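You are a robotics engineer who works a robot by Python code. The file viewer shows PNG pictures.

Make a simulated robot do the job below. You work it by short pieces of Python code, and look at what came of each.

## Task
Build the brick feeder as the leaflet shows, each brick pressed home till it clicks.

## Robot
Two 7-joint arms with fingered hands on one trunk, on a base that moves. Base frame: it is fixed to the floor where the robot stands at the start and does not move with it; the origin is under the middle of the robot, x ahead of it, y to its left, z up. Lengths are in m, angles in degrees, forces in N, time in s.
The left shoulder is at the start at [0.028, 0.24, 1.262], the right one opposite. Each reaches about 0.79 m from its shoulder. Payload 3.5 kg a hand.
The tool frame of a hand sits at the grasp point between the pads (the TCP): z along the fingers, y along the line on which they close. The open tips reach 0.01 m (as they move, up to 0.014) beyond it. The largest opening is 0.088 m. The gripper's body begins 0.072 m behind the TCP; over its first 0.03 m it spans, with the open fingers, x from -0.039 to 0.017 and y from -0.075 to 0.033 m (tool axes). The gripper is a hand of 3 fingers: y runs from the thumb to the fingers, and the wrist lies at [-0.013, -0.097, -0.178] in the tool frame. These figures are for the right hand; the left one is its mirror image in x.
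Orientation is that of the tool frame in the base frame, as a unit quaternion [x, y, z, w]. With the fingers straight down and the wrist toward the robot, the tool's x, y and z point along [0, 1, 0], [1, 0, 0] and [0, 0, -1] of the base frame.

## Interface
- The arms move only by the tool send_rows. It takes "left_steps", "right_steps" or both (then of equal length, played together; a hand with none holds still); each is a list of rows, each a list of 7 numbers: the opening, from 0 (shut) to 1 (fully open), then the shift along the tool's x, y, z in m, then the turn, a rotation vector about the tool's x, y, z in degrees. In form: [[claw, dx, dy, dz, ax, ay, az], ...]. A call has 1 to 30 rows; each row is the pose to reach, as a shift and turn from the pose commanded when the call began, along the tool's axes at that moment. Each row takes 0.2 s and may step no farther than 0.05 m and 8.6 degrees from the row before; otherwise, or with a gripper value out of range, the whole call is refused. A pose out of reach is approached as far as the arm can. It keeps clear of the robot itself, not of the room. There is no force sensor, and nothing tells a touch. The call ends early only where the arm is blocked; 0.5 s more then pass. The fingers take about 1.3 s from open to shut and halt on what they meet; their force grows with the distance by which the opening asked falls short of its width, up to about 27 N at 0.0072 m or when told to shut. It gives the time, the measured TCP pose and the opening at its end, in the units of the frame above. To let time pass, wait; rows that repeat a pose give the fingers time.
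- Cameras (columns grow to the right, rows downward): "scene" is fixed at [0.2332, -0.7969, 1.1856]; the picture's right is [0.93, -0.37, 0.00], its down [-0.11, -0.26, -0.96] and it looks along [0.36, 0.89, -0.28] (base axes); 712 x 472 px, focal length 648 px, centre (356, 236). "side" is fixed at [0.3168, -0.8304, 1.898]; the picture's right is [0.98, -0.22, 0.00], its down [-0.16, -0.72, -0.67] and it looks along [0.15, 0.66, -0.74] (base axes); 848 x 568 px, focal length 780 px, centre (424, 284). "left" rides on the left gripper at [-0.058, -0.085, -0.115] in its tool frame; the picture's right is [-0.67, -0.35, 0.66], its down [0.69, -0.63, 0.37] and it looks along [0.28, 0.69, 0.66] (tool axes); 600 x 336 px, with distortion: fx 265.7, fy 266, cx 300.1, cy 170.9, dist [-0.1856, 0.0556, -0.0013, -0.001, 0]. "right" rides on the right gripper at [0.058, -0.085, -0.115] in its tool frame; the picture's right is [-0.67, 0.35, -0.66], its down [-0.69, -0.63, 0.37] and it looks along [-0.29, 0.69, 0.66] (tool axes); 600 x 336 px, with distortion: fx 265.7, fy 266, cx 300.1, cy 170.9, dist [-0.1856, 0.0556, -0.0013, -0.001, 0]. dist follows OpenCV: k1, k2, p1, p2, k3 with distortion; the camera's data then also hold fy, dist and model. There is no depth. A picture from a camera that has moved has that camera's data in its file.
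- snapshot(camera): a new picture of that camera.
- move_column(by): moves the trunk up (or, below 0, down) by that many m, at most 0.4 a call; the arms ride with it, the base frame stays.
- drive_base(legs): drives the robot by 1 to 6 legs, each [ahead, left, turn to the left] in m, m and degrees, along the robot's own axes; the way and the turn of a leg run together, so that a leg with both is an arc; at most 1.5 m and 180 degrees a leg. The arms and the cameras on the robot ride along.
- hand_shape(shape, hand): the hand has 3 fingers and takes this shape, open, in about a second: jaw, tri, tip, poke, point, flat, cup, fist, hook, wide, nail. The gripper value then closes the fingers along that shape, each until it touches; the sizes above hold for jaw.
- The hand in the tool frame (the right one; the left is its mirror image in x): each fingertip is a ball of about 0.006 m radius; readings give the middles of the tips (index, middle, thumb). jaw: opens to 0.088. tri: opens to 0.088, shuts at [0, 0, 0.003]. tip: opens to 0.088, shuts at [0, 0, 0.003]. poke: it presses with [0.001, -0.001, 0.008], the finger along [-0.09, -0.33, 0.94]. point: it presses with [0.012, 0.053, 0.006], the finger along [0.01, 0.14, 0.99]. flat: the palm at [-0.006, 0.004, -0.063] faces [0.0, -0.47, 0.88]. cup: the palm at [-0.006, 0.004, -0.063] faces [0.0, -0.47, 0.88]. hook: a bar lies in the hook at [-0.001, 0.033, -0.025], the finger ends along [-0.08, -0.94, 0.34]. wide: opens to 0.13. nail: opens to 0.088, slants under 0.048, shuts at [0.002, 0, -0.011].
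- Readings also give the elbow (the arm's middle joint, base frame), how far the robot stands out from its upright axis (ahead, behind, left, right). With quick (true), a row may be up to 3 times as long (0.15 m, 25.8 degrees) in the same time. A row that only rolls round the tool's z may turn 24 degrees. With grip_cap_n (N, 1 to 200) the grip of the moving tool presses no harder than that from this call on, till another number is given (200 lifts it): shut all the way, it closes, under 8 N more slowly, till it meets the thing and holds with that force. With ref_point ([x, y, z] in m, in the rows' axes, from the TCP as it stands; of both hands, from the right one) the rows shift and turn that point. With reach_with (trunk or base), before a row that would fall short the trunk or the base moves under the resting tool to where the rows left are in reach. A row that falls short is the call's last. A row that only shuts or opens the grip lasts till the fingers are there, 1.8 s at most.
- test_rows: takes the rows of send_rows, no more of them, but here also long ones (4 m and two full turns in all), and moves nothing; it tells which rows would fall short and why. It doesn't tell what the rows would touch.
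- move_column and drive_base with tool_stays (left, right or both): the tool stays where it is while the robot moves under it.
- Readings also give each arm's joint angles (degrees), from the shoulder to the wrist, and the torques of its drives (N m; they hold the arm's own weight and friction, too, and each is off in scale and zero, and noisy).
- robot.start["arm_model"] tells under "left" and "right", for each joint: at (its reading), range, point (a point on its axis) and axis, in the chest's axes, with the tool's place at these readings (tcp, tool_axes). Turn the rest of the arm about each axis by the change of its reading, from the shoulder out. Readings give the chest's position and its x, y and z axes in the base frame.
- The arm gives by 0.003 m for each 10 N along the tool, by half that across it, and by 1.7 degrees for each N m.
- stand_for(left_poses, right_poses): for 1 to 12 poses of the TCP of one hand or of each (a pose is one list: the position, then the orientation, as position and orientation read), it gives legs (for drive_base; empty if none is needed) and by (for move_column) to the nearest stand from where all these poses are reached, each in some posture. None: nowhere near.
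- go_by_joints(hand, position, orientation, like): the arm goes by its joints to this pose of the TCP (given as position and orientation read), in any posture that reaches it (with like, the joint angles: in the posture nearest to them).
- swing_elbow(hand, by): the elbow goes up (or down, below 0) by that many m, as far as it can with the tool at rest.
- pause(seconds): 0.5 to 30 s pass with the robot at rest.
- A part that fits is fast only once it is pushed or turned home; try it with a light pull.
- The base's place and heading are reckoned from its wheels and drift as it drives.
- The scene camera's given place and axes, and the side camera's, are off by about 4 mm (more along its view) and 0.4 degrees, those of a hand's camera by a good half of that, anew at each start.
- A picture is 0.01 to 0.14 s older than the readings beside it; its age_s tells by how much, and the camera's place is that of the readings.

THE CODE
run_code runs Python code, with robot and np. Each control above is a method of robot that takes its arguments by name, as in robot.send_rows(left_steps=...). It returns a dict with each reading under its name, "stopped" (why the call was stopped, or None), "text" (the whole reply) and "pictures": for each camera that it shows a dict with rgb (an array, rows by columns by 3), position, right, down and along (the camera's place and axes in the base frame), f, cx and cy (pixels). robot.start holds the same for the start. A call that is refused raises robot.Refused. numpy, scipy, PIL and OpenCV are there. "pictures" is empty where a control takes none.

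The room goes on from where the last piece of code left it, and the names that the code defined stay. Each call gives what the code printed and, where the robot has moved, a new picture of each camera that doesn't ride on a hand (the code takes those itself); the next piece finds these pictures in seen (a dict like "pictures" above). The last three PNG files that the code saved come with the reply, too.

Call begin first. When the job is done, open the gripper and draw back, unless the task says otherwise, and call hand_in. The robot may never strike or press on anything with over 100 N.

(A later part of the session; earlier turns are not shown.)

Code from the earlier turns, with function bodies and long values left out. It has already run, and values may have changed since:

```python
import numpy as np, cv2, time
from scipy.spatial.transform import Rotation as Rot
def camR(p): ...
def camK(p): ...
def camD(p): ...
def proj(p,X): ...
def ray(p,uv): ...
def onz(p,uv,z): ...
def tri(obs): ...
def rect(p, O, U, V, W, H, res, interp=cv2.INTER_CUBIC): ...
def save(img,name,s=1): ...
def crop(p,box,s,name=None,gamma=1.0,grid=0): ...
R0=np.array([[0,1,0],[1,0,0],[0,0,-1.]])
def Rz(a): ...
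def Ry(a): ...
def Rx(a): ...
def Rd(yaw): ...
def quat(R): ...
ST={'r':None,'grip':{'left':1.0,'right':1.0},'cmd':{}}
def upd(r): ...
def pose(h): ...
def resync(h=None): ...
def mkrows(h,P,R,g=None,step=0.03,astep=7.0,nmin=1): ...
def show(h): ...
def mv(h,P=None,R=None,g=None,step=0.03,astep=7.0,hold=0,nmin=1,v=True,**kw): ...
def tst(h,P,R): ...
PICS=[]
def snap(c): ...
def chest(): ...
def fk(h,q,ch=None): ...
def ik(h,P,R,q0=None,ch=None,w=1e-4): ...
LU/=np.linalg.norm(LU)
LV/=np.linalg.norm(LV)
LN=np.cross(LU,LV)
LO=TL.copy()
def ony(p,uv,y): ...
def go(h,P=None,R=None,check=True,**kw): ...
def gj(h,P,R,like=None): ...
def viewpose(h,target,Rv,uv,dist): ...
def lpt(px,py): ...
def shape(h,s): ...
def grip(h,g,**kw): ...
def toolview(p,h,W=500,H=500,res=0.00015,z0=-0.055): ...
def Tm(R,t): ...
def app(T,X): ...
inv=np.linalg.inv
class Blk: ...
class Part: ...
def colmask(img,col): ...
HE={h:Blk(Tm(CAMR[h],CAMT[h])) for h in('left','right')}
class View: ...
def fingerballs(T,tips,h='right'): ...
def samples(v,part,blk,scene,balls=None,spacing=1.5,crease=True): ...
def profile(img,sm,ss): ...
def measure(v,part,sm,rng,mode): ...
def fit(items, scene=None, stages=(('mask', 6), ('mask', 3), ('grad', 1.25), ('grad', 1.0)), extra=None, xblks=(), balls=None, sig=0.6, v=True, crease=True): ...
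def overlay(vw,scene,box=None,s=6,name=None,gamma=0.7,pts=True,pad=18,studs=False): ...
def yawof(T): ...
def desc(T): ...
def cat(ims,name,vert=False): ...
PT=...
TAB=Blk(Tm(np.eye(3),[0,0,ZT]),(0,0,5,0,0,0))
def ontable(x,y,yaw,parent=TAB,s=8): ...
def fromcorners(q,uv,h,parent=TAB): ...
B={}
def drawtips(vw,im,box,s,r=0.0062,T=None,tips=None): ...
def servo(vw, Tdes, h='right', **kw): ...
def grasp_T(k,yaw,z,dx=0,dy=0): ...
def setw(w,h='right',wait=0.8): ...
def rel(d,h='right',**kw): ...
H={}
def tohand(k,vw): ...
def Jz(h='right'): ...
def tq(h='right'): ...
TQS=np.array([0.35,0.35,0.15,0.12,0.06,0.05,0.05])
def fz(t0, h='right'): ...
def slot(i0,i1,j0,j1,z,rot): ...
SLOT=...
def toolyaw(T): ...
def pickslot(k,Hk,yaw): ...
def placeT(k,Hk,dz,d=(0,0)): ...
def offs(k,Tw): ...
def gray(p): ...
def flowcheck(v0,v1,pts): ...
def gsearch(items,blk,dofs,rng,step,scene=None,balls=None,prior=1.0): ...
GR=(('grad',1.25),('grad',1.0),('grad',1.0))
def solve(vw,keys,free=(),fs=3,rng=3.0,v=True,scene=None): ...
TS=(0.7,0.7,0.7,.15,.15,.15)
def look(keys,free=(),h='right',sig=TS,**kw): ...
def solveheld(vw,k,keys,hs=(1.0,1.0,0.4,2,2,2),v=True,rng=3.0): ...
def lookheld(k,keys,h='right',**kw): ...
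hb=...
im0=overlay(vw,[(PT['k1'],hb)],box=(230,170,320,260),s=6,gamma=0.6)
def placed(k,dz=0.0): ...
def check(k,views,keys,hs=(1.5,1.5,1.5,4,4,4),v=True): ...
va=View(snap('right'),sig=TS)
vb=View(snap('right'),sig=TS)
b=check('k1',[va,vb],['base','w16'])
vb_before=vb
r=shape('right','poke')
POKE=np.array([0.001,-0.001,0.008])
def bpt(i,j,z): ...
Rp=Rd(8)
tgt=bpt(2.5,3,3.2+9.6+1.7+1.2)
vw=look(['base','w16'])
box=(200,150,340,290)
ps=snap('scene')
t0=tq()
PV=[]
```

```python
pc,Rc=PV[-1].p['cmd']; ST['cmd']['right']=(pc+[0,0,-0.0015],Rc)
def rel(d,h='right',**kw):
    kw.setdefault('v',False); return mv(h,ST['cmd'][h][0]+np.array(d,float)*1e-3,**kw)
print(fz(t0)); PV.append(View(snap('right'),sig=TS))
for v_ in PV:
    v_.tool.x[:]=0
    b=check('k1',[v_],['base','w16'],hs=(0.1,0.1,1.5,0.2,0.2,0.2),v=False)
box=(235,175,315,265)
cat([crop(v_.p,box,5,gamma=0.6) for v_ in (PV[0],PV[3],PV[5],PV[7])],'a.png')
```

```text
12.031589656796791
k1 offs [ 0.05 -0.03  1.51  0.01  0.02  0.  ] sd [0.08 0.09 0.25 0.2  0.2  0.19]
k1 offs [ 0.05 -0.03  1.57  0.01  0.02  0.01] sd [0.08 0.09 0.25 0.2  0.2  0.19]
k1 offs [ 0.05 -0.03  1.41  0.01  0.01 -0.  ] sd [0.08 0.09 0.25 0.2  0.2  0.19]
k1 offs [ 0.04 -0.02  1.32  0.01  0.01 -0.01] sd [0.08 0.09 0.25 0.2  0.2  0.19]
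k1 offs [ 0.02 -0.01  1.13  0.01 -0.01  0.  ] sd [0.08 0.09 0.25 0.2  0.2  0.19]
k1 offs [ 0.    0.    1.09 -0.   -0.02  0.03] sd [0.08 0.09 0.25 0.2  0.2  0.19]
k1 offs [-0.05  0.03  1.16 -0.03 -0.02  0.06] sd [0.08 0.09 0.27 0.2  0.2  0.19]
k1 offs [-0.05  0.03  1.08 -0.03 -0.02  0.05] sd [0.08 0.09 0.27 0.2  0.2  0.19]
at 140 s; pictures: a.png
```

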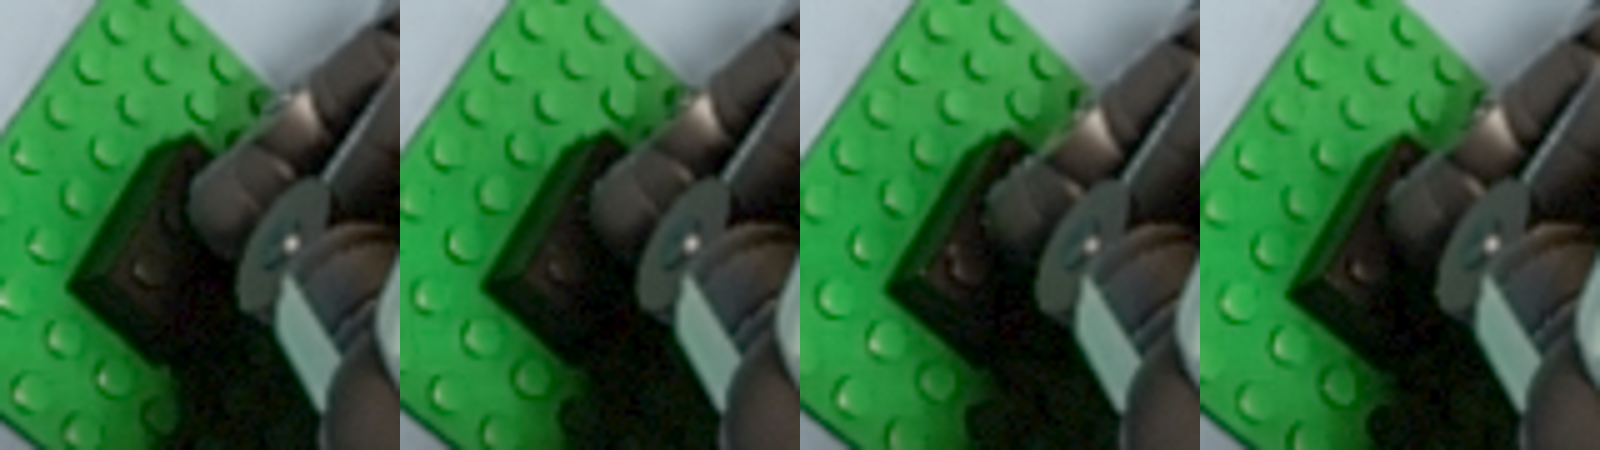

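```python
def hgt(k,vw,keys):
    b=Blk(Tm(np.eye(3),[0,0,0.0008])@SLOT[k],(0.05,0.05,1.5,0.1,0.1,0.1),parent=B['base'])
    st=[(vw,PT[j],B[j]) for j in keys]; gsearch(st,vw.tool,[0,1,2],[3]*3,[.3]*3,scene=[(PT[k],b)]); fit(st,stages=GR[:1],v=False,scene=[(PT[k],b)])
    it=st+[(vw,PT[k],b)]; gsearch(it,b,[2],[2],[0.1]); fit(it,stages=GR[1:],v=False)
    return round(offs(k,b.W())[2],2)
for i in range(8):
    rel([0,0,-1.5],hold=1); r=ST['r']; F=fz(t0)
    vw=View(snap('right'),sig=TS); PV.append(vw); z=hgt('k1',vw,['base','w16'])
    print(round(ST['cmd']['right'][0][2]*1000,1),r['right_position'],'F',round(F,1),r['right_fingertips'][0],r['stopped'],'h',z,tq())
    if F>32 or r['stopped'] or z<0.35: break
cat([crop(v_.p,box,5,gamma=0.6) for v_ in PV[-4:]],'a.png')
```

```text
812.5 [0.6707, -0.1991, 0.823] F 16.7 [0.0017, -0.0018, 0.0014] None h 0.83 [ 3.83  4.34 -0.22 -1.03  0.67 -0.59 -0.2 ]
811.0 [0.6707, -0.1991, 0.8228] F 18.8 [0.0017, -0.0018, 0.0014] None h 0.72 [ 2.67  4.1  -0.84 -1.63  0.77 -0.51 -0.21]
809.5 [0.669, -0.2, 0.8206] F 22.7 [0.0017, -0.0018, 0.0014] None h 0.35 [ 0.73  4.16 -1.82 -2.55  0.87 -0.86 -0.25]
808.0 [0.6695, -0.1999, 0.8204] F 23.3 [0.0017, -0.0018, 0.0014] None h 0.39 [ 0.7   4.21 -2.05 -2.86  0.91 -0.66 -0.24]
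806.5 [0.6694, -0.1999, 0.8213] F 26.7 [0.0017, -0.0018, 0.0014] None h 0.22 [-0.99  3.07 -3.42 -3.    1.42 -0.59 -0.24]
at 144 s; pictures: scene, side, a.png
```

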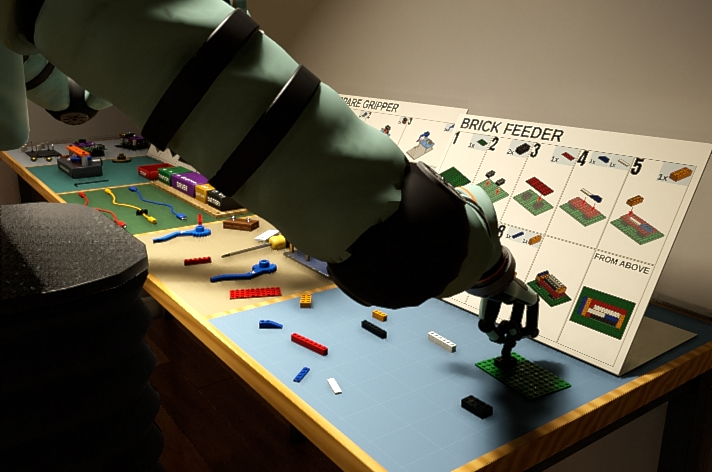

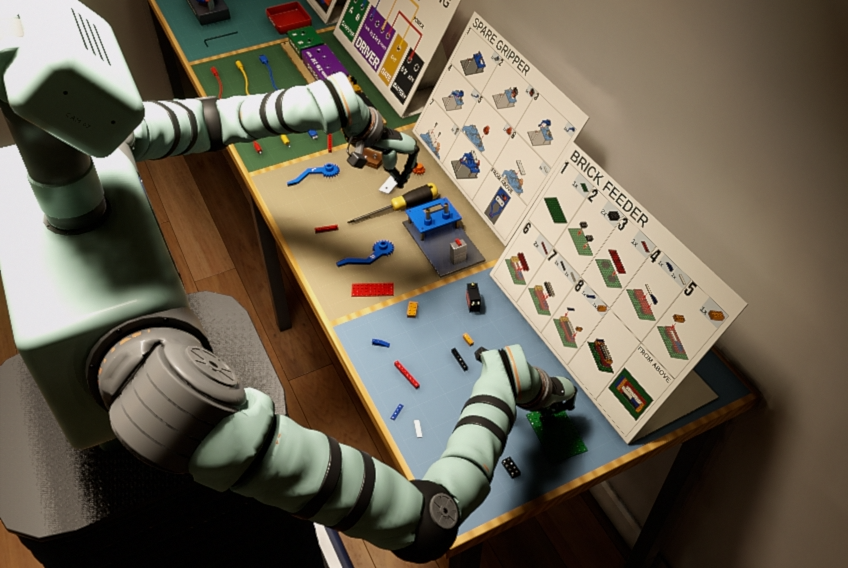

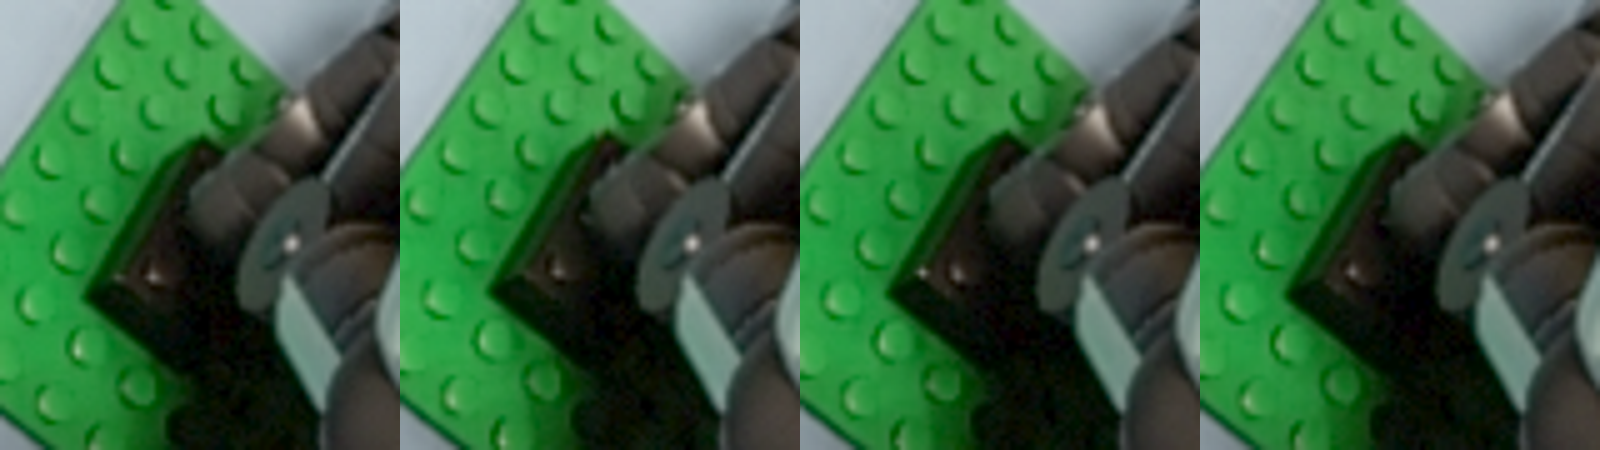

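```python
for i in range(3):
    rel([0,0,-1.5],hold=1); r=ST['r']; F=fz(t0)
    vw=View(snap('right'),sig=TS); PV.append(vw); z=hgt('k1',vw,['base','w16'])
    print(round(ST['cmd']['right'][0][2]*1000,1),r['right_position'],'F',round(F,1),r['right_fingertips'][0],r['stopped'],'h',z,tq())
    if F>32 or r['stopped']: break
if not r['stopped']:
    go('right',PV[0].p['cmd'][0],step=0.005,hold=1)
    vw=View(snap('right'),sig=TS); print('unloaded',hgt('k1',vw,['base','w16']),'first',hgt('k1',PV[0],['base','w16']))
    rel([0,0,20])
    go('right',(0.66,-0.25,0.845),Rd(20),hold=1)
    vb=View(snap('right'),sig=TS)
    placed('k1',0)
    print(hgt('k1',vb,['base','w16']),hgt('k1',vb_before,['base','w16']))
    b=check('k1',[vw,vb],['base','w16'])
    cat([overlay(v_,[(PT['k1'],B['k1'])],s=8,gamma=0.6,pts=False) for v_ in (vb_before,vb)],'a.png')
```

```text
805.0 [0.6691, -0.1999, 0.8214] F 29.1 [0.0019, 0.0004, 0.0016] None h 0.24 [-2.34  2.83 -4.15 -3.59  1.51 -0.61 -0.22]
803.5 [0.6689, -0.1999, 0.8211] F 31.9 [0.0024, -0.001, 0.002] None h 0.21 [-3.5   2.47 -4.98 -4.26  1.69 -0.68 -0.27]
802.0 [0.668, -0.2003, 0.8213] F 34.2 [0.0024, -0.001, 0.002] None h 0.18 [-4.87  1.96 -5.82 -4.48  1.99 -0.6  -0.28]
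right pos [ 0.6691 -0.2008  0.8271] err mm [-0.2 -0.8  2.6] rot err [0.32 0.02 0.11] w 0.0001 q [39.8, 35.1, -52.1, 79.4, 38.3, -68.8, 80.1] stopped None
unloaded -0.59 first 1.53
right pos [ 0.6605 -0.2512  0.846 ] err mm [ 0.5 -1.2  1. ] rot err [-0.07 -0.09 -0.05] w 0.0001 q [37.1, 47.3, -52.1, 88.1, 46.1, -58.8, 63.7] stopped None
0.8 1.04
ri96/base n=72 mad=0.48 mean=-0.04; ri96/w16 n=183 mad=0.08 mean=-0.04; ri97/base n=6 mad=0.26 mean=+0.19; ri97/w16 n=161 mad=0.08 mean=-0.04; ri96/k1 n=18 mad=0.06 mean=+0.00; ri97/k1 n=10 mad=0.25 mean=-0.09
k1 offs [ 3.85 -0.5   0.08  0.26  0.1  -1.47] sd [0.39 0.66 0.76 3.53 2.25 1.79]
at 150 s; pictures: scene, side, a.png
```

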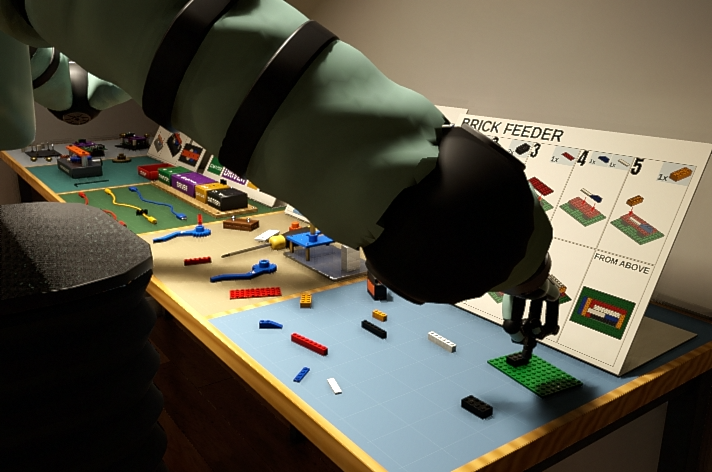

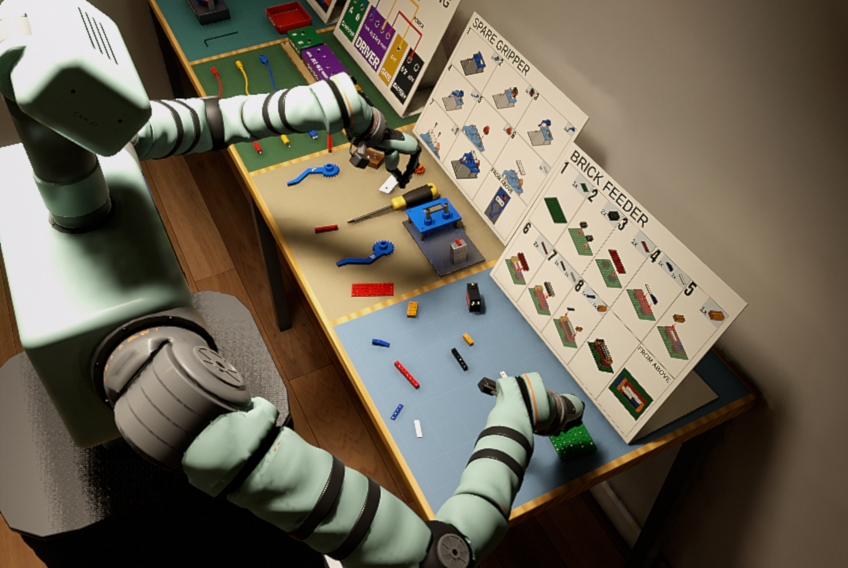

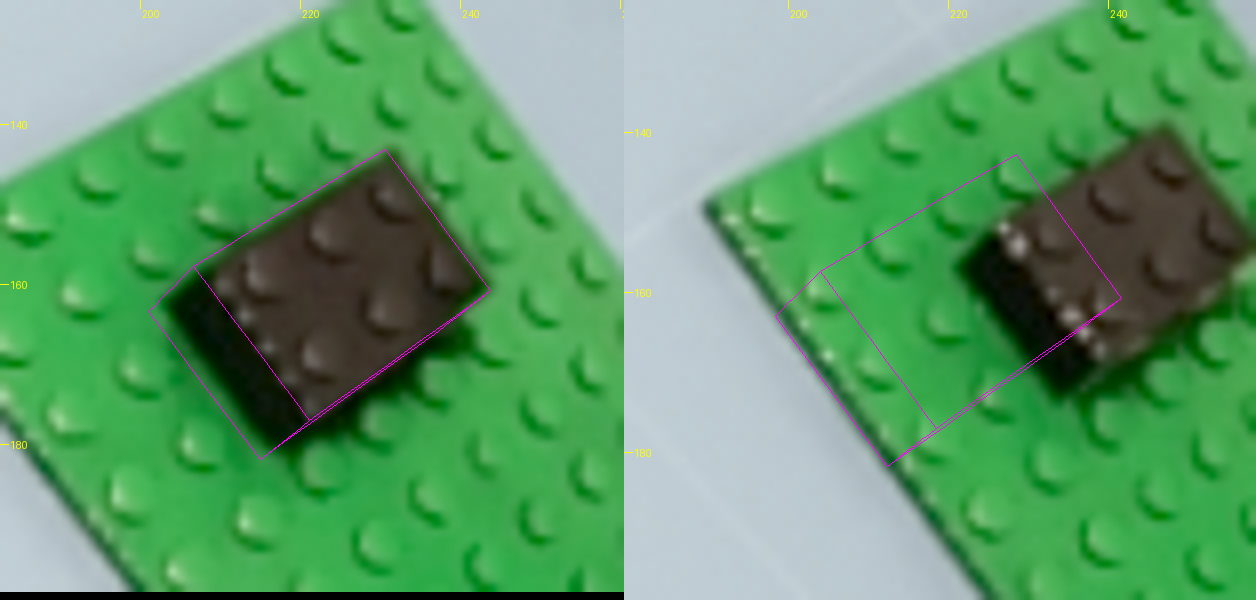

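```python
def wrench(dt,q=None,h='right'):
    q=ST['r'][h+'_joint angles'] if q is None else q
    p,R,pts,axs=fk(h,q); J=np.cross(axs,p-pts)
    return -np.linalg.lstsq(J/TQS[:,None],dt/TQS,rcond=None)[0]
qq=[39.6,34.3,-51.8,77.9,37.4,-67.4,79.2]
for t_ in ([6.13,5.45,1.44,-0.51,0.26,-0.46,-0.16],[0.73,4.16,-1.82,-2.55,0.87,-0.86,-0.25],[-4.87,1.96,-5.82,-4.48,1.99,-0.6,-0.28]): print(wrench(np.array(t_)-t0,qq))
vw96=View(PICS[96],sig=TS)
im=crop(vw96.p,(150,100,400,336),4,grid=20)
vb=View(vb.p,sig=TS)
old=B['base'].W()
solve(vb,['base','w16','k24'],free=['base'],fs=14)
solve(vb,['base','w16','k24'],free=['base'],fs=2)
print(desc(old))
print(hgt('k1',vb,['base','w16']))
cat([im,overlay(vb,[(PT['k1'],B['k1']),(PT['base'],B['base'])],s=5,gamma=0.6)],'a.png')
```

```text
[-2.7911  0.7153 13.0681]
[-1.9603  1.063  23.1276]
[-2.7654 -2.4576 37.5884]
ri97/base n=64 mad=0.09 mean=-0.02; ri97/w16 n=161 mad=0.08 mean=-0.03; ri97/k24 n=58 mad=0.10 mean=+0.05
tool xyz mm [ 660.95 -249.89  845.93] rpy [179.92   0.05 109.96] corr [ 0.45  1.31 -0.07  0.05  0.01  0.01]
base world xyz mm [ 680.75 -225.24  799.32] rpy [  0.     0.   -82.99] | in tool xyz mm [16.45 26.97 46.63] rpy [  -0.08   -0.03 -167.05]
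ri97/base n=64 mad=0.09 mean=-0.02; ri97/w16 n=161 mad=0.07 mean=-0.03; ri97/k24 n=58 mad=0.11 mean=+0.05
tool xyz mm [ 660.95 -249.89  845.93] rpy [179.92   0.05 109.96] corr [ 0.45  1.31 -0.07  0.05  0.01  0.01]
base world xyz mm [ 680.75 -225.24  799.32] rpy [  0.     0.   -82.99] | in tool xyz mm [16.45 26.97 46.63] rpy [  -0.09   -0.03 -167.05]
xyz mm [ 674.61 -221.85  799.32] rpy [  0.     0.   -82.16]
1.6
at 150 s; pictures: a.png
```

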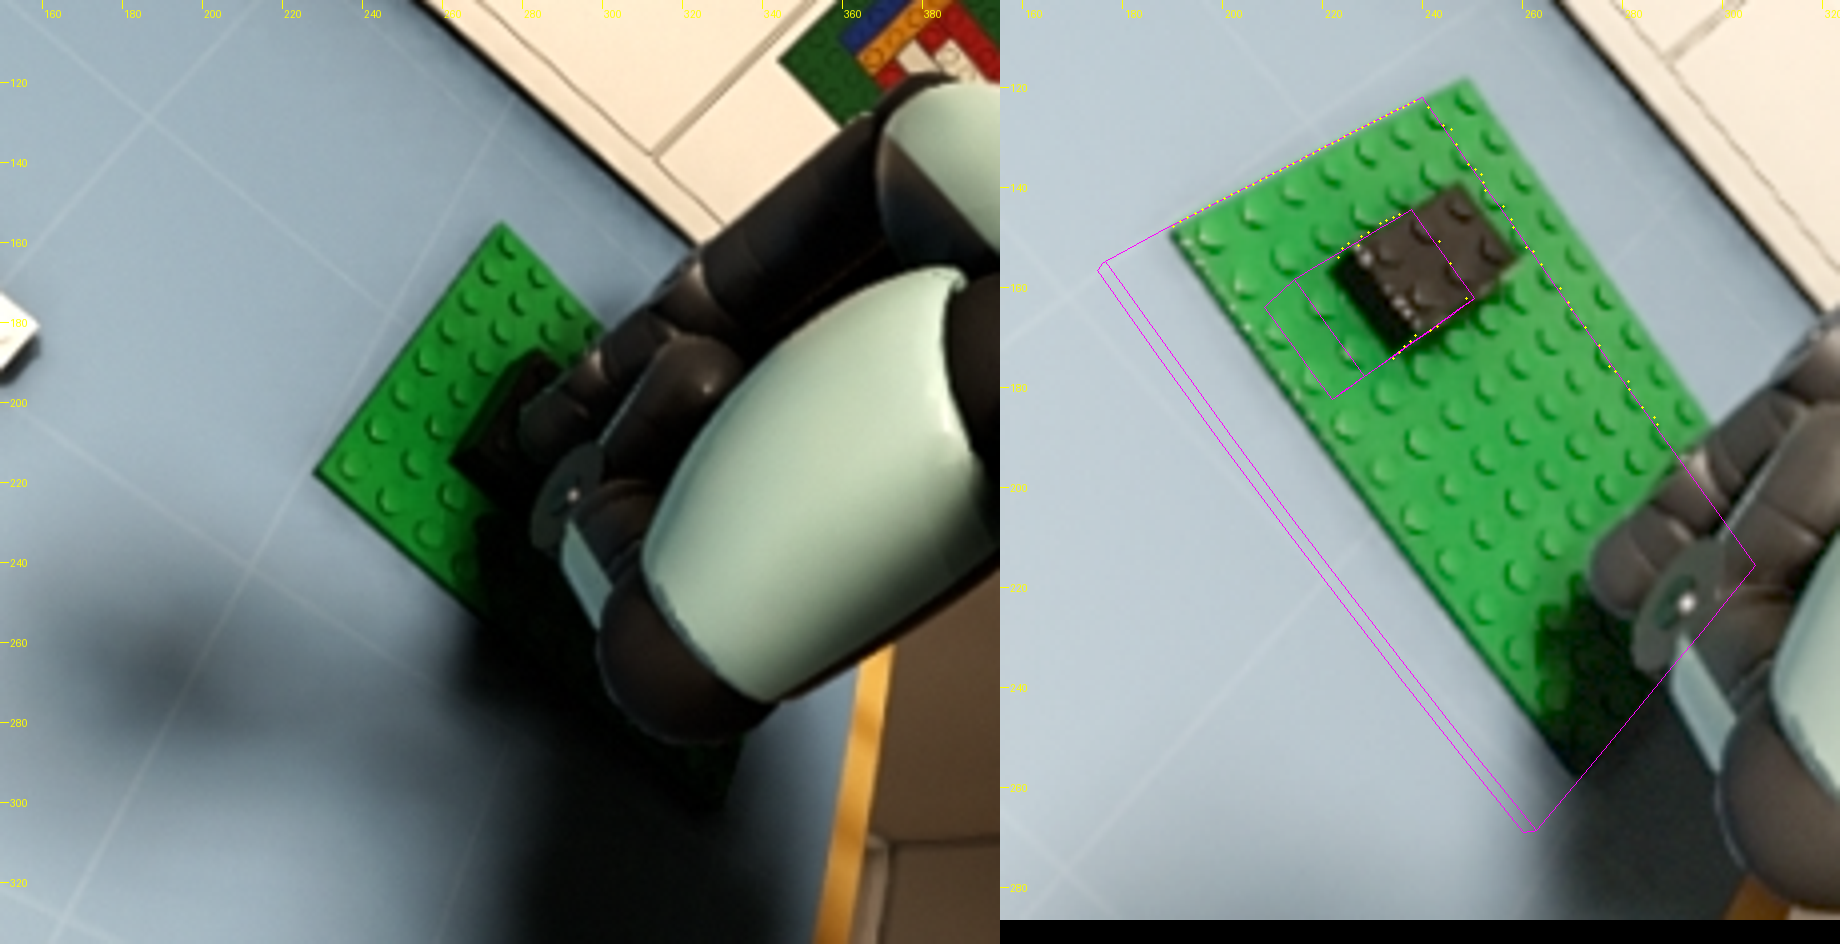

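```python
def setpose(k,x,y,yaw):
    B[k].T0=Tm(Rz(yaw),[x,y,0]); B[k].x[:]=0
def edgeinit(k,vw,uva,uvb,pa,pb,h):
    c=onz(vw.pic(),[uva,uvb],TAB.W()[2,3]+h); pa=np.array(pa);pb=np.array(pb)
    a=np.degrees(np.arctan2(*(c[1]-c[0])[1::-1])-np.arctan2(*(pb-pa)[1::-1]))
    m=c.mean(0)[:2]-(Rz(a)[:2,:2]@((pa+pb)/2)); setpose(k,m[0],m[1],a)
edgeinit('base',vb,(189.5,149),(249,118),(-0.048,-0.032),(-0.048,0.032),0.0032)
solve(vb,['base','w16','k24'],free=['base'],fs=2)
go('right',(0.70,-0.26,0.85),Rd(70),hold=1)
vc=View(snap('right'),sig=TS)
print(hgt('k1',vb,['base','w16']),hgt('k1',vc,['base','w16']))
b=check('k1',[vb,vc],['base','w16'])
cat([overlay(v_,[(PT['k1'],B['k1']),(PT['base'],B['base'])],s=5,gamma=0.6) for v_ in (vb,vc)],'a.png')
```

```text
ri97/base n=233 mad=0.04 mean=-0.00; ri97/w16 n=161 mad=0.07 mean=-0.03; ri97/k24 n=59 mad=0.11 mean=+0.02
tool xyz mm [ 660.93 -249.9   845.94] rpy [179.93   0.05 109.96] corr [ 0.43  1.3  -0.06  0.04  0.01  0.01]
base world xyz mm [ 692.24 -223.82  799.32] rpy [  0.     0.   -82.98] | in tool xyz mm [13.86 38.26 46.65] rpy [  -0.08   -0.03 -167.06]
right pos [ 0.6986 -0.2595  0.85  ] err mm [-1.4  0.5  0. ] rot err [0.13 0.09 0.19] w 0.0001 q [48.7, 44.8, -54.6, 56.7, 114.5, -54.0, -40.4] stopped None
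0.3 0.5
ri97/base n=233 mad=0.05 mean=+0.00; ri97/w16 n=161 mad=0.07 mean=-0.04; ri98/base n=242 mad=0.10 mean=-0.01; ri98/w16 n=68 mad=0.09 mean=+0.01; ri97/k1 n=55 mad=0.17 mean=-0.03; ri98/k1 n=57 mad=0.14 mean=+0.06
k1 offs [-0.03 -0.09  0.42  0.54 -3.17  0.03] sd [0.22 0.22 0.31 0.86 1.32 0.77]
at 152 s; pictures: scene, side, a.png
```

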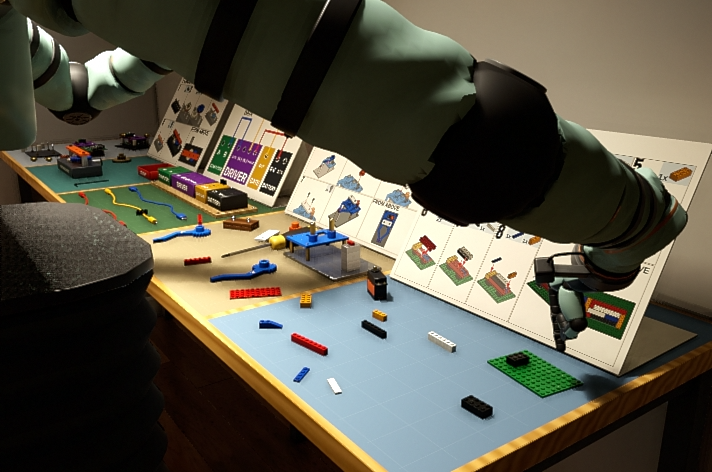

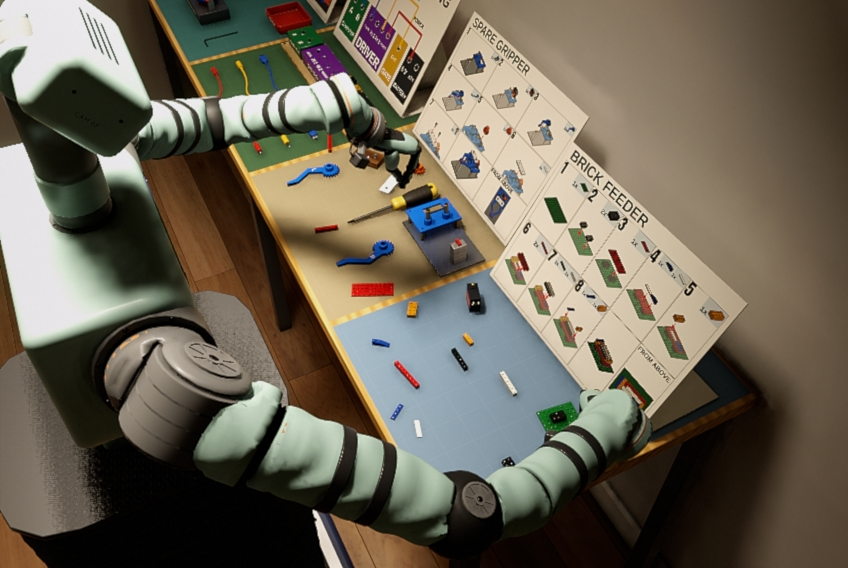

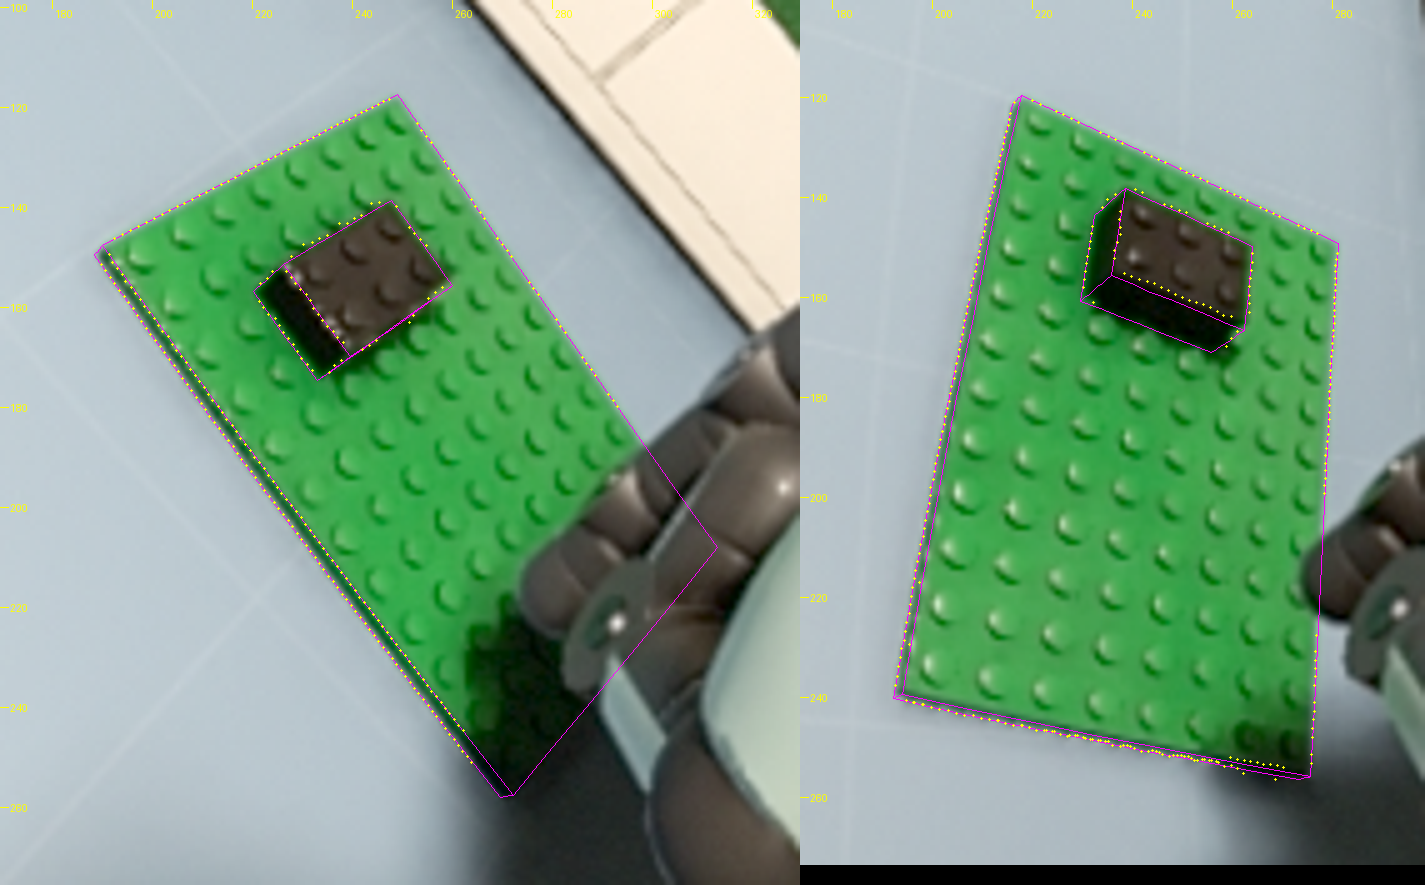

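```python
HS=np.array([[0,0,-0.002,0.016],[0,0.025,-0.04,0.026],[0,-0.028,-0.045,0.022],[-0.008,-0.015,-0.085,0.04],[-0.012,-0.055,-0.125,0.045],[-0.013,-0.097,-0.178,0.052],[0.062,-0.094,-0.124,0.027]])
def spheres(h,P,R,q=None):
    S_=HS.copy()
    if h=='left': S_[:,0]*=-1
    out=np.c_[P+S_[:,:3]@R.T,S_[:,3]]
    if q is not None:
        pts=fk(h,q)[2]
        out=np.vstack([out]+[np.r_[pts[5]+(pts[3]-pts[5])*t,0.055] for t in (0.25,0.5,0.75,1.0)])
    return out
def clear(h,P,R,q=None):
    S_=spheres(h,P,R,q)
    ontab=(S_[:,0]*0.97+S_[:,1]*0.243-0.354)>-S_[:,3]
    tab=np.where(ontab,S_[:,2]-S_[:,3]-0.80,1).min()
    inl=((S_[:,:3]-LO)@LU<0.42+S_[:,3])&((S_[:,:3]-LO)@LV>-S_[:,3])
    leaf=np.where(inl,(LO-S_[:,:3])@LN-S_[:,3],1).min()
    Xb=app(inv(B['base'].W()),S_[:,:3]); bl=(np.linalg.norm(np.maximum(np.abs(Xb-[0,0,0.02])-[0.048,0.032,0.02],0),axis=1)-S_[:,3]).min()
    return np.array([tab,leaf,bl])
def lowpose(h,target,az,elev,dist,seed=0,n=1500,near=None):
    rs=np.random.RandomState(seed); d=np.array([np.cos(np.radians(az))*np.cos(np.radians(elev)),np.sin(np.radians(az))*np.cos(np.radians(elev)),-np.sin(np.radians(elev))])
    c=np.array(target)-d*dist; res=[]; Rc=HE[h].T()[:3,:3]; tc=HE[h].T()[:3,3]
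    fake={'f':265.7,'fy':266,'cx':300.1,'cy':170.9,'dist':np.array([-0.1856,0.0556,-0.0013,-0.001,0]),'right':Rc[:,0],'down':Rc[:,1],'along':Rc[:,2]}
    for _ in range(n):
        u=rs.uniform(120,215); uv=(u if h=='right' else 600-u,rs.uniform(85,240)); dt=ray(fake,uv)[0]
        R=Rot.from_rotvec(d*rs.uniform(0,2*np.pi)).as_matrix()@Rot.align_vectors([d],[dt])[0].as_matrix()
        if R[2,1]<0.2: continue
        P=c-R@tc; cl=clear(h,P,R)
        if cl[0]>0.012 and cl[1]>0.025 and cl[2]>0.02: res.append((np.linalg.norm(Rot.from_matrix(R@(Rd(az) if near is None else near).T).as_rotvec()),P,R,uv))
    res.sort(key=lambda x:x[0]); out=[]
    for s_,P,R,uv in res[:25]:
        q,e=ik(h,P,R)
        if e<1e-3 and clear(h,P,R,q)[0]>0.012:
            out.append((P,R,q,uv,clear(h,P,R,q)))
            if len(out)>=2: break
    return out
tg=bpt(4,3,8)
for az in (7,35,60):
    for o in lowpose('right',tg,az,14,0.155): print(az,o[0],np.round(Rot.from_matrix(o[1]@R0.T).as_euler('ZYX',degrees=True)),np.round(o[2]),np.round(o[3]),o[4])
```

```text
7 [ 0.6741 -0.3015  0.8635] [ 22. -43. -38.] [   4.    0.   -3.   83.   78.   31. -118.] [132.  94.] [0.0155 0.1107 0.0203]
7 [ 0.6803 -0.2832  0.8743] [ 33. -43. -45.] [   5.    3.   -6.   83.   74.   26. -114.] [132. 124.] [0.0147 0.1063 0.0211]
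35 [ 0.7174 -0.3056  0.8268] [ 18. -46.   2.] [ 20.  38. -42.  66.  76.  30. -39.] [129. 120.] [0.0121 0.0579 0.0206]
35 [ 0.7178 -0.307   0.8319] [ 19. -48.  -0.] [ 19.  38. -41.  67.  75.  32. -41.] [121. 122.] [0.0172 0.0603 0.022 ]
60 [ 0.7412 -0.2629  0.8743] [ 88. -35. -52.] [ 43.  48. -78.  57.  45.  47. -36.] [151.  93.] [0.0148 0.0501 0.0214]
60 [ 0.7316 -0.2493  0.875 ] [ 93. -39. -49.] [  25.   21.    1.   49.  139.  -59. -130.] [146. 135.] [0.0147 0.0554 0.0207]
at 152 s; pictures: none, as the robot has not moved
```

```python
o=lowpose('right',tg,25,17,0.165)[0]; print(o)
P_,R_=o[0],o[1]
rel([0,0,50])
go('right',P_+[0,0,0.06],R_); print(clear('right',*pose('right'),ST['r']['right_joint angles']))
go('right',P_+[0,0,0.02],R_); print(clear('right',*pose('right'),ST['r']['right_joint angles']))
go('right',P_,R_,hold=1,step=0.01); print(clear('right',*pose('right'),ST['r']['right_joint angles']))
vl=View(snap('right'),sig=(1.2,1.2,1.2,.25,.25,.25))
print(hgt('k1',vl,['base','w16']))
b=check('k1',[vl,vb,vc],['base','w16'])
cat([overlay(vl,[(PT['k1'],B['k1']),(PT['base'],B['base'])],s=6,gamma=0.6,pad=10),overlay(vl,[(PT['k1'],B['k1'])],s=12,gamma=0.6,pts=False,pad=12)],'a.png',vert=True)
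```

```text
(array([ 0.6936, -0.3116,  0.8327]), array([[-0.2089,  0.7329,  0.6475],
       [ 0.9553,  0.2944, -0.0251],
       [-0.2091,  0.6133, -0.7616]]), array([ 16.4751,  39.7279, -40.9307,  81.6908, 116.8237,  39.9779, -97.4262]), (156.3710640259201, 91.06454727200362), array([0.0182, 0.0822, 0.023 ]))
right pos [ 0.6926 -0.3131  0.8955] err mm [-1.  -1.5  2.8] rot err [0.25 0.02 0.05] w 0.0001 q [5.6, 20.5, -7.7, 94.7, -12.1, -28.0, 36.2] stopped None
[0.081  0.113  0.0545]
right pos [ 0.6916 -0.3127  0.8544] err mm [-2.  -1.1  1.7] rot err [ 0.13 -0.05  0.17] w 0.0001 q [5.6, 15.6, -5.1, 86.5, -20.7, -18.6, 35.1] stopped None
[0.0399 0.0944 0.0272]
right pos [ 0.6924 -0.3128  0.8342] err mm [-1.2 -1.2  1.5] rot err [ 0.04 -0.09 -0.03] w 0.0001 q [6.0, 12.8, -2.7, 81.7, -25.5, -13.2, 34.0] stopped None
[0.0197 0.0842 0.0241]
0.33
ri99/base n=315 mad=0.15 mean=+0.01; ri97/base n=233 mad=0.04 mean=-0.00; ri97/w16 n=161 mad=0.07 mean=-0.04; ri98/base n=243 mad=0.10 mean=-0.00; ri98/w16 n=68 mad=0.09 mean=+0.01; ri99/k1 n=44 mad=0.14 mean=+0.03; ri97/k1 n=55 mad=0.19 mean=-0.03; ri98/k1 n=57 mad=0.11 mean=+0.02
k1 offs [-0.07 -0.08  0.33  0.27 -3.54 -0.15] sd [0.13 0.14 0.16 0.6  0.81 0.5 ]
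at 157 s; pictures: scene, side, a.png
```

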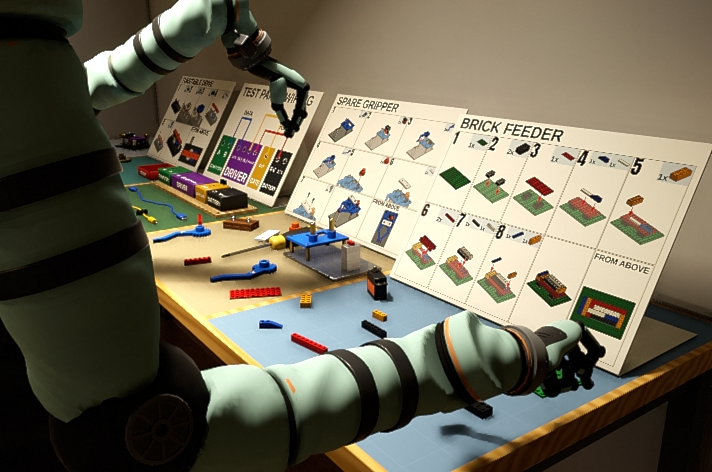

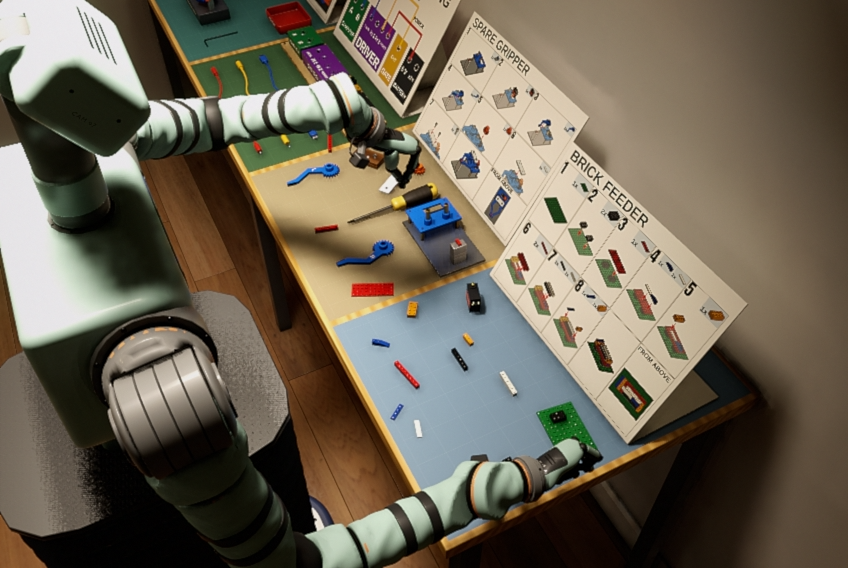

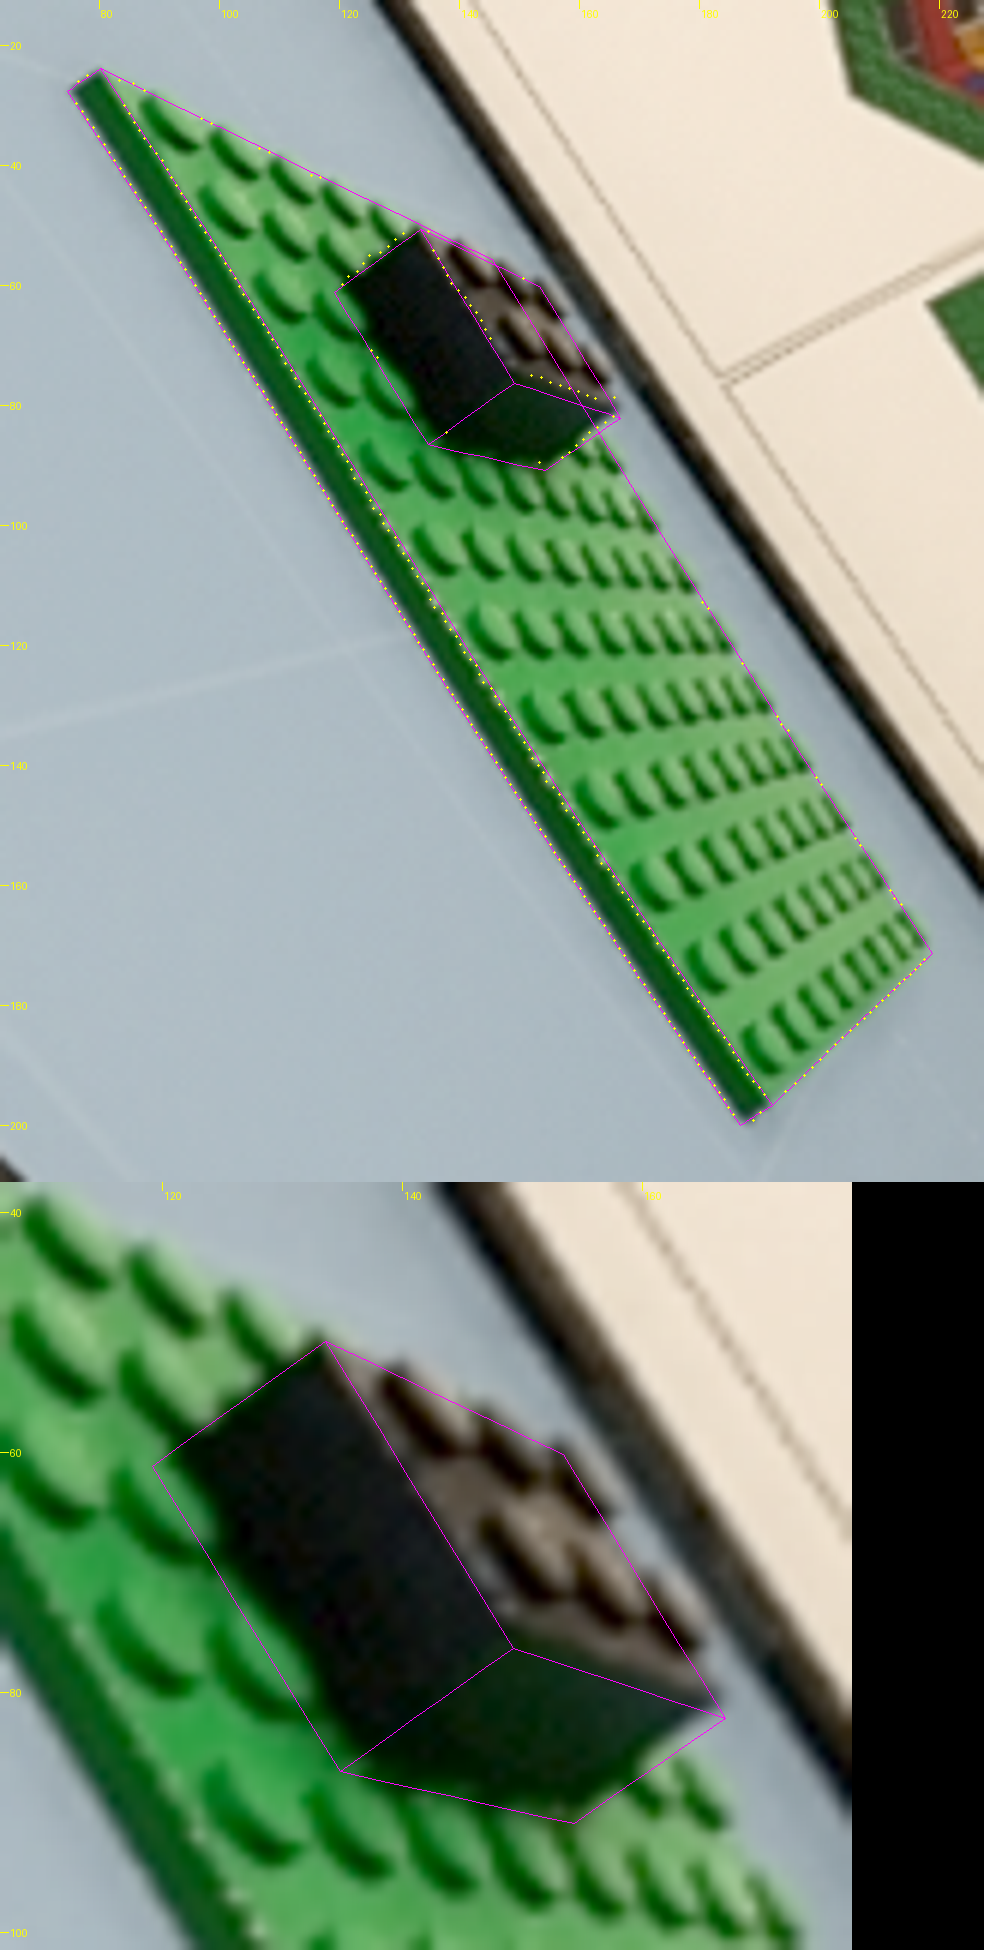

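```python
LOWP=(P_.copy(),R_.copy())
PB=np.array([0.002,-0.0008,0.0018])   # poke ball centre in tool
def press(i,j,ztop,Fmax=36,yaw=None,keys=('base',),track=None,first=True,v=True,up=8):
    yaw=yawof(B['base'].W())+90 if yaw is None else yaw
    Rp=Rd(yaw); tgt=bpt(i,j,ztop+6.0)
    Td=Tm(Rp,tgt-Rp@PB+[0,0,0.006])
    p0=ST['cmd']['right'][0]
    go('right',Td[:3,3]+OFF,Rp,step=0.015,hold=1,v=False)
    vw=look(list(keys),v=False); 
    Td[2,3]-=0.003; servo(vw,Td,hold=1,v=False)
    t0=tq(); z0=ST['cmd']['right'][0][2]; log=[]; F=0
    while F<Fmax-1.0:
        dz=float(np.clip((Fmax-F)/1.9,1.0,4.0)); r=rel([0,0,-dz],step=0.001,hold=1); F=fz(t0)
        log.append((round((z0-ST['cmd']['right'][0][2])*1000,1),round(F,1),round(r['right_position'][2]*1000,1)))
        if r['stopped'] or z0-ST['cmd']['right'][0][2]>0.004+Fmax/1300: break
    press.loaded=View(snap('right'),sig=(2,2,2,.3,.3,.3))
    if v: print('press',i,j,log,np.round(wrench(tq()-t0),1),r['right_fingertips'][0])
    # unload slowly
    xs=[]
    while ST['cmd']['right'][0][2]<z0-1e-5:
        left=(z0-ST['cmd']['right'][0][2])*1000
        r=rel([0,0,min(left,3.0 if left>13 else 1.5)],step=0.0005 if left<=13 else 0.00075,hold=1); xs.append(r['right_position'][:2])
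    if v: print('unload xy spread',np.round(np.ptp(np.array(xs),axis=0)*1000,1))
    rel([0,0,up],step=0.005)
OFF=np.array([0.0,0.0008,-0.0012])
go('right',P_+[0,0,0.07],R_,v=False)
go('right',bpt(2.9,3,60),Rd(7))
press(3.0,3,3.2+9.6+1.7,Fmax=36,keys=('base','w16'))
vw=look(['base','w16'],free=['base'],fs=2)
```

```text
right pos [ 0.6855 -0.2039  0.8613] err mm [-0.2 -0.2  2. ] rot err [ 0.24  0.1  -0.11] w 0.0001 q [28.3, 11.3, -10.5, 80.6, 24.6, -81.7, 49.3] stopped None
press 3.0 3 [(np.float64(4.0), 3.9, 822.4), (np.float64(8.0), 10.1, 821.0), (np.float64(12.0), 18.8, 820.4), (np.float64(16.0), 22.1, 820.5), (np.float64(20.0), 30.9, 820.8), (np.float64(22.7), 37.6, 820.7)] [ 2.9 -5.4 38.9] [0.0016, -0.0008, 0.0018]
unload xy spread [6.2 3.7]
ri102/base n=249 mad=0.14 mean=+0.03; ri102/w16 n=223 mad=0.08 mean=-0.05
tool xyz mm [ 686.35 -204.63  832.18] rpy [-179.88    0.09   97.4 ] corr [-0.25 -0.03  0.88 -0.01 -0.13  0.02]
base world xyz mm [ 691.83 -222.8   799.32] rpy [  0.     0.   -82.86] | in tool xyz mm [-18.68   3.17  32.88] rpy [   0.12   -0.09 -179.74]
at 184 s; pictures: scene, side
```

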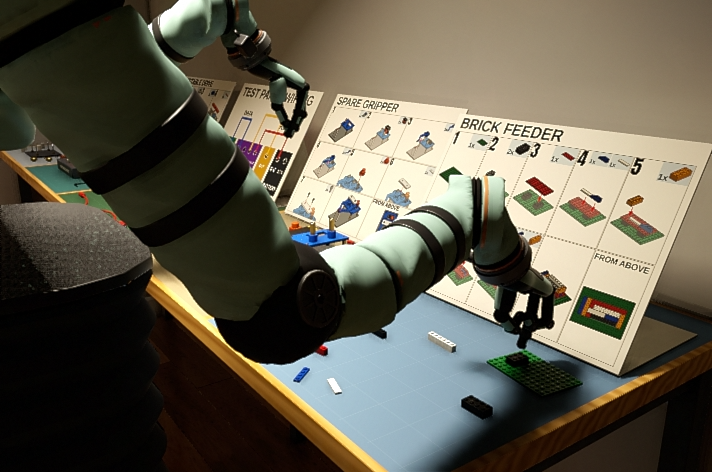

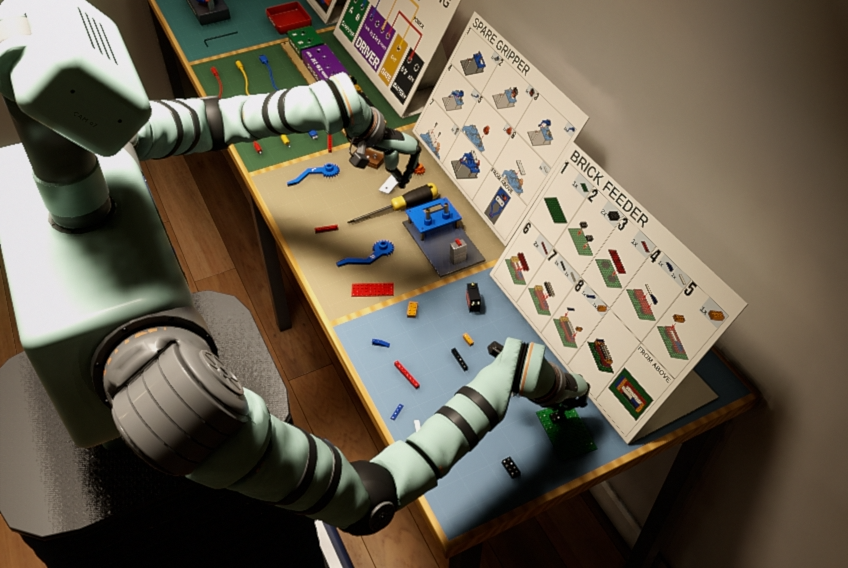

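```python
def lowview(P_,R_):
    p=ST['cmd']['right'][0]
    if p[2]<0.885: go('right',[p[0],p[1],0.89],v=False)
    go('right',P_+[0,0,0.06],R_,v=False); c=clear('right',*pose('right'),ST['r']['right_joint angles'])
    assert c[0]>0.068,c
    go('right',P_,R_,hold=2,step=0.015,v=False)
    vl=View(snap('right'),sig=(1.2,1.2,1.2,.25,.25,.25))
    go('right',P_+[0,0,0.06],R_,v=False)
    return vl
vl=lowview(*LOWP)
b=check('k1',[vl,vw],['base','w16'])
overlay(vl,[(PT['k1'],B['k1'])],s=12,gamma=0.6,pts=False,pad=14).save('a.png')
```

```text
ri103/base n=322 mad=0.16 mean=-0.02; ri102/base n=249 mad=0.14 mean=+0.02; ri102/w16 n=223 mad=0.07 mean=-0.05; ri103/k1 n=48 mad=0.23 mean=-0.02; ri102/k1 n=60 mad=0.10 mean=+0.04
k1 offs [-0.02 -0.11  0.08  0.4  -0.23  0.07] sd [0.11 0.13 0.2  0.82 0.92 0.49]
at 189 s; pictures: scene, side, a.png
```

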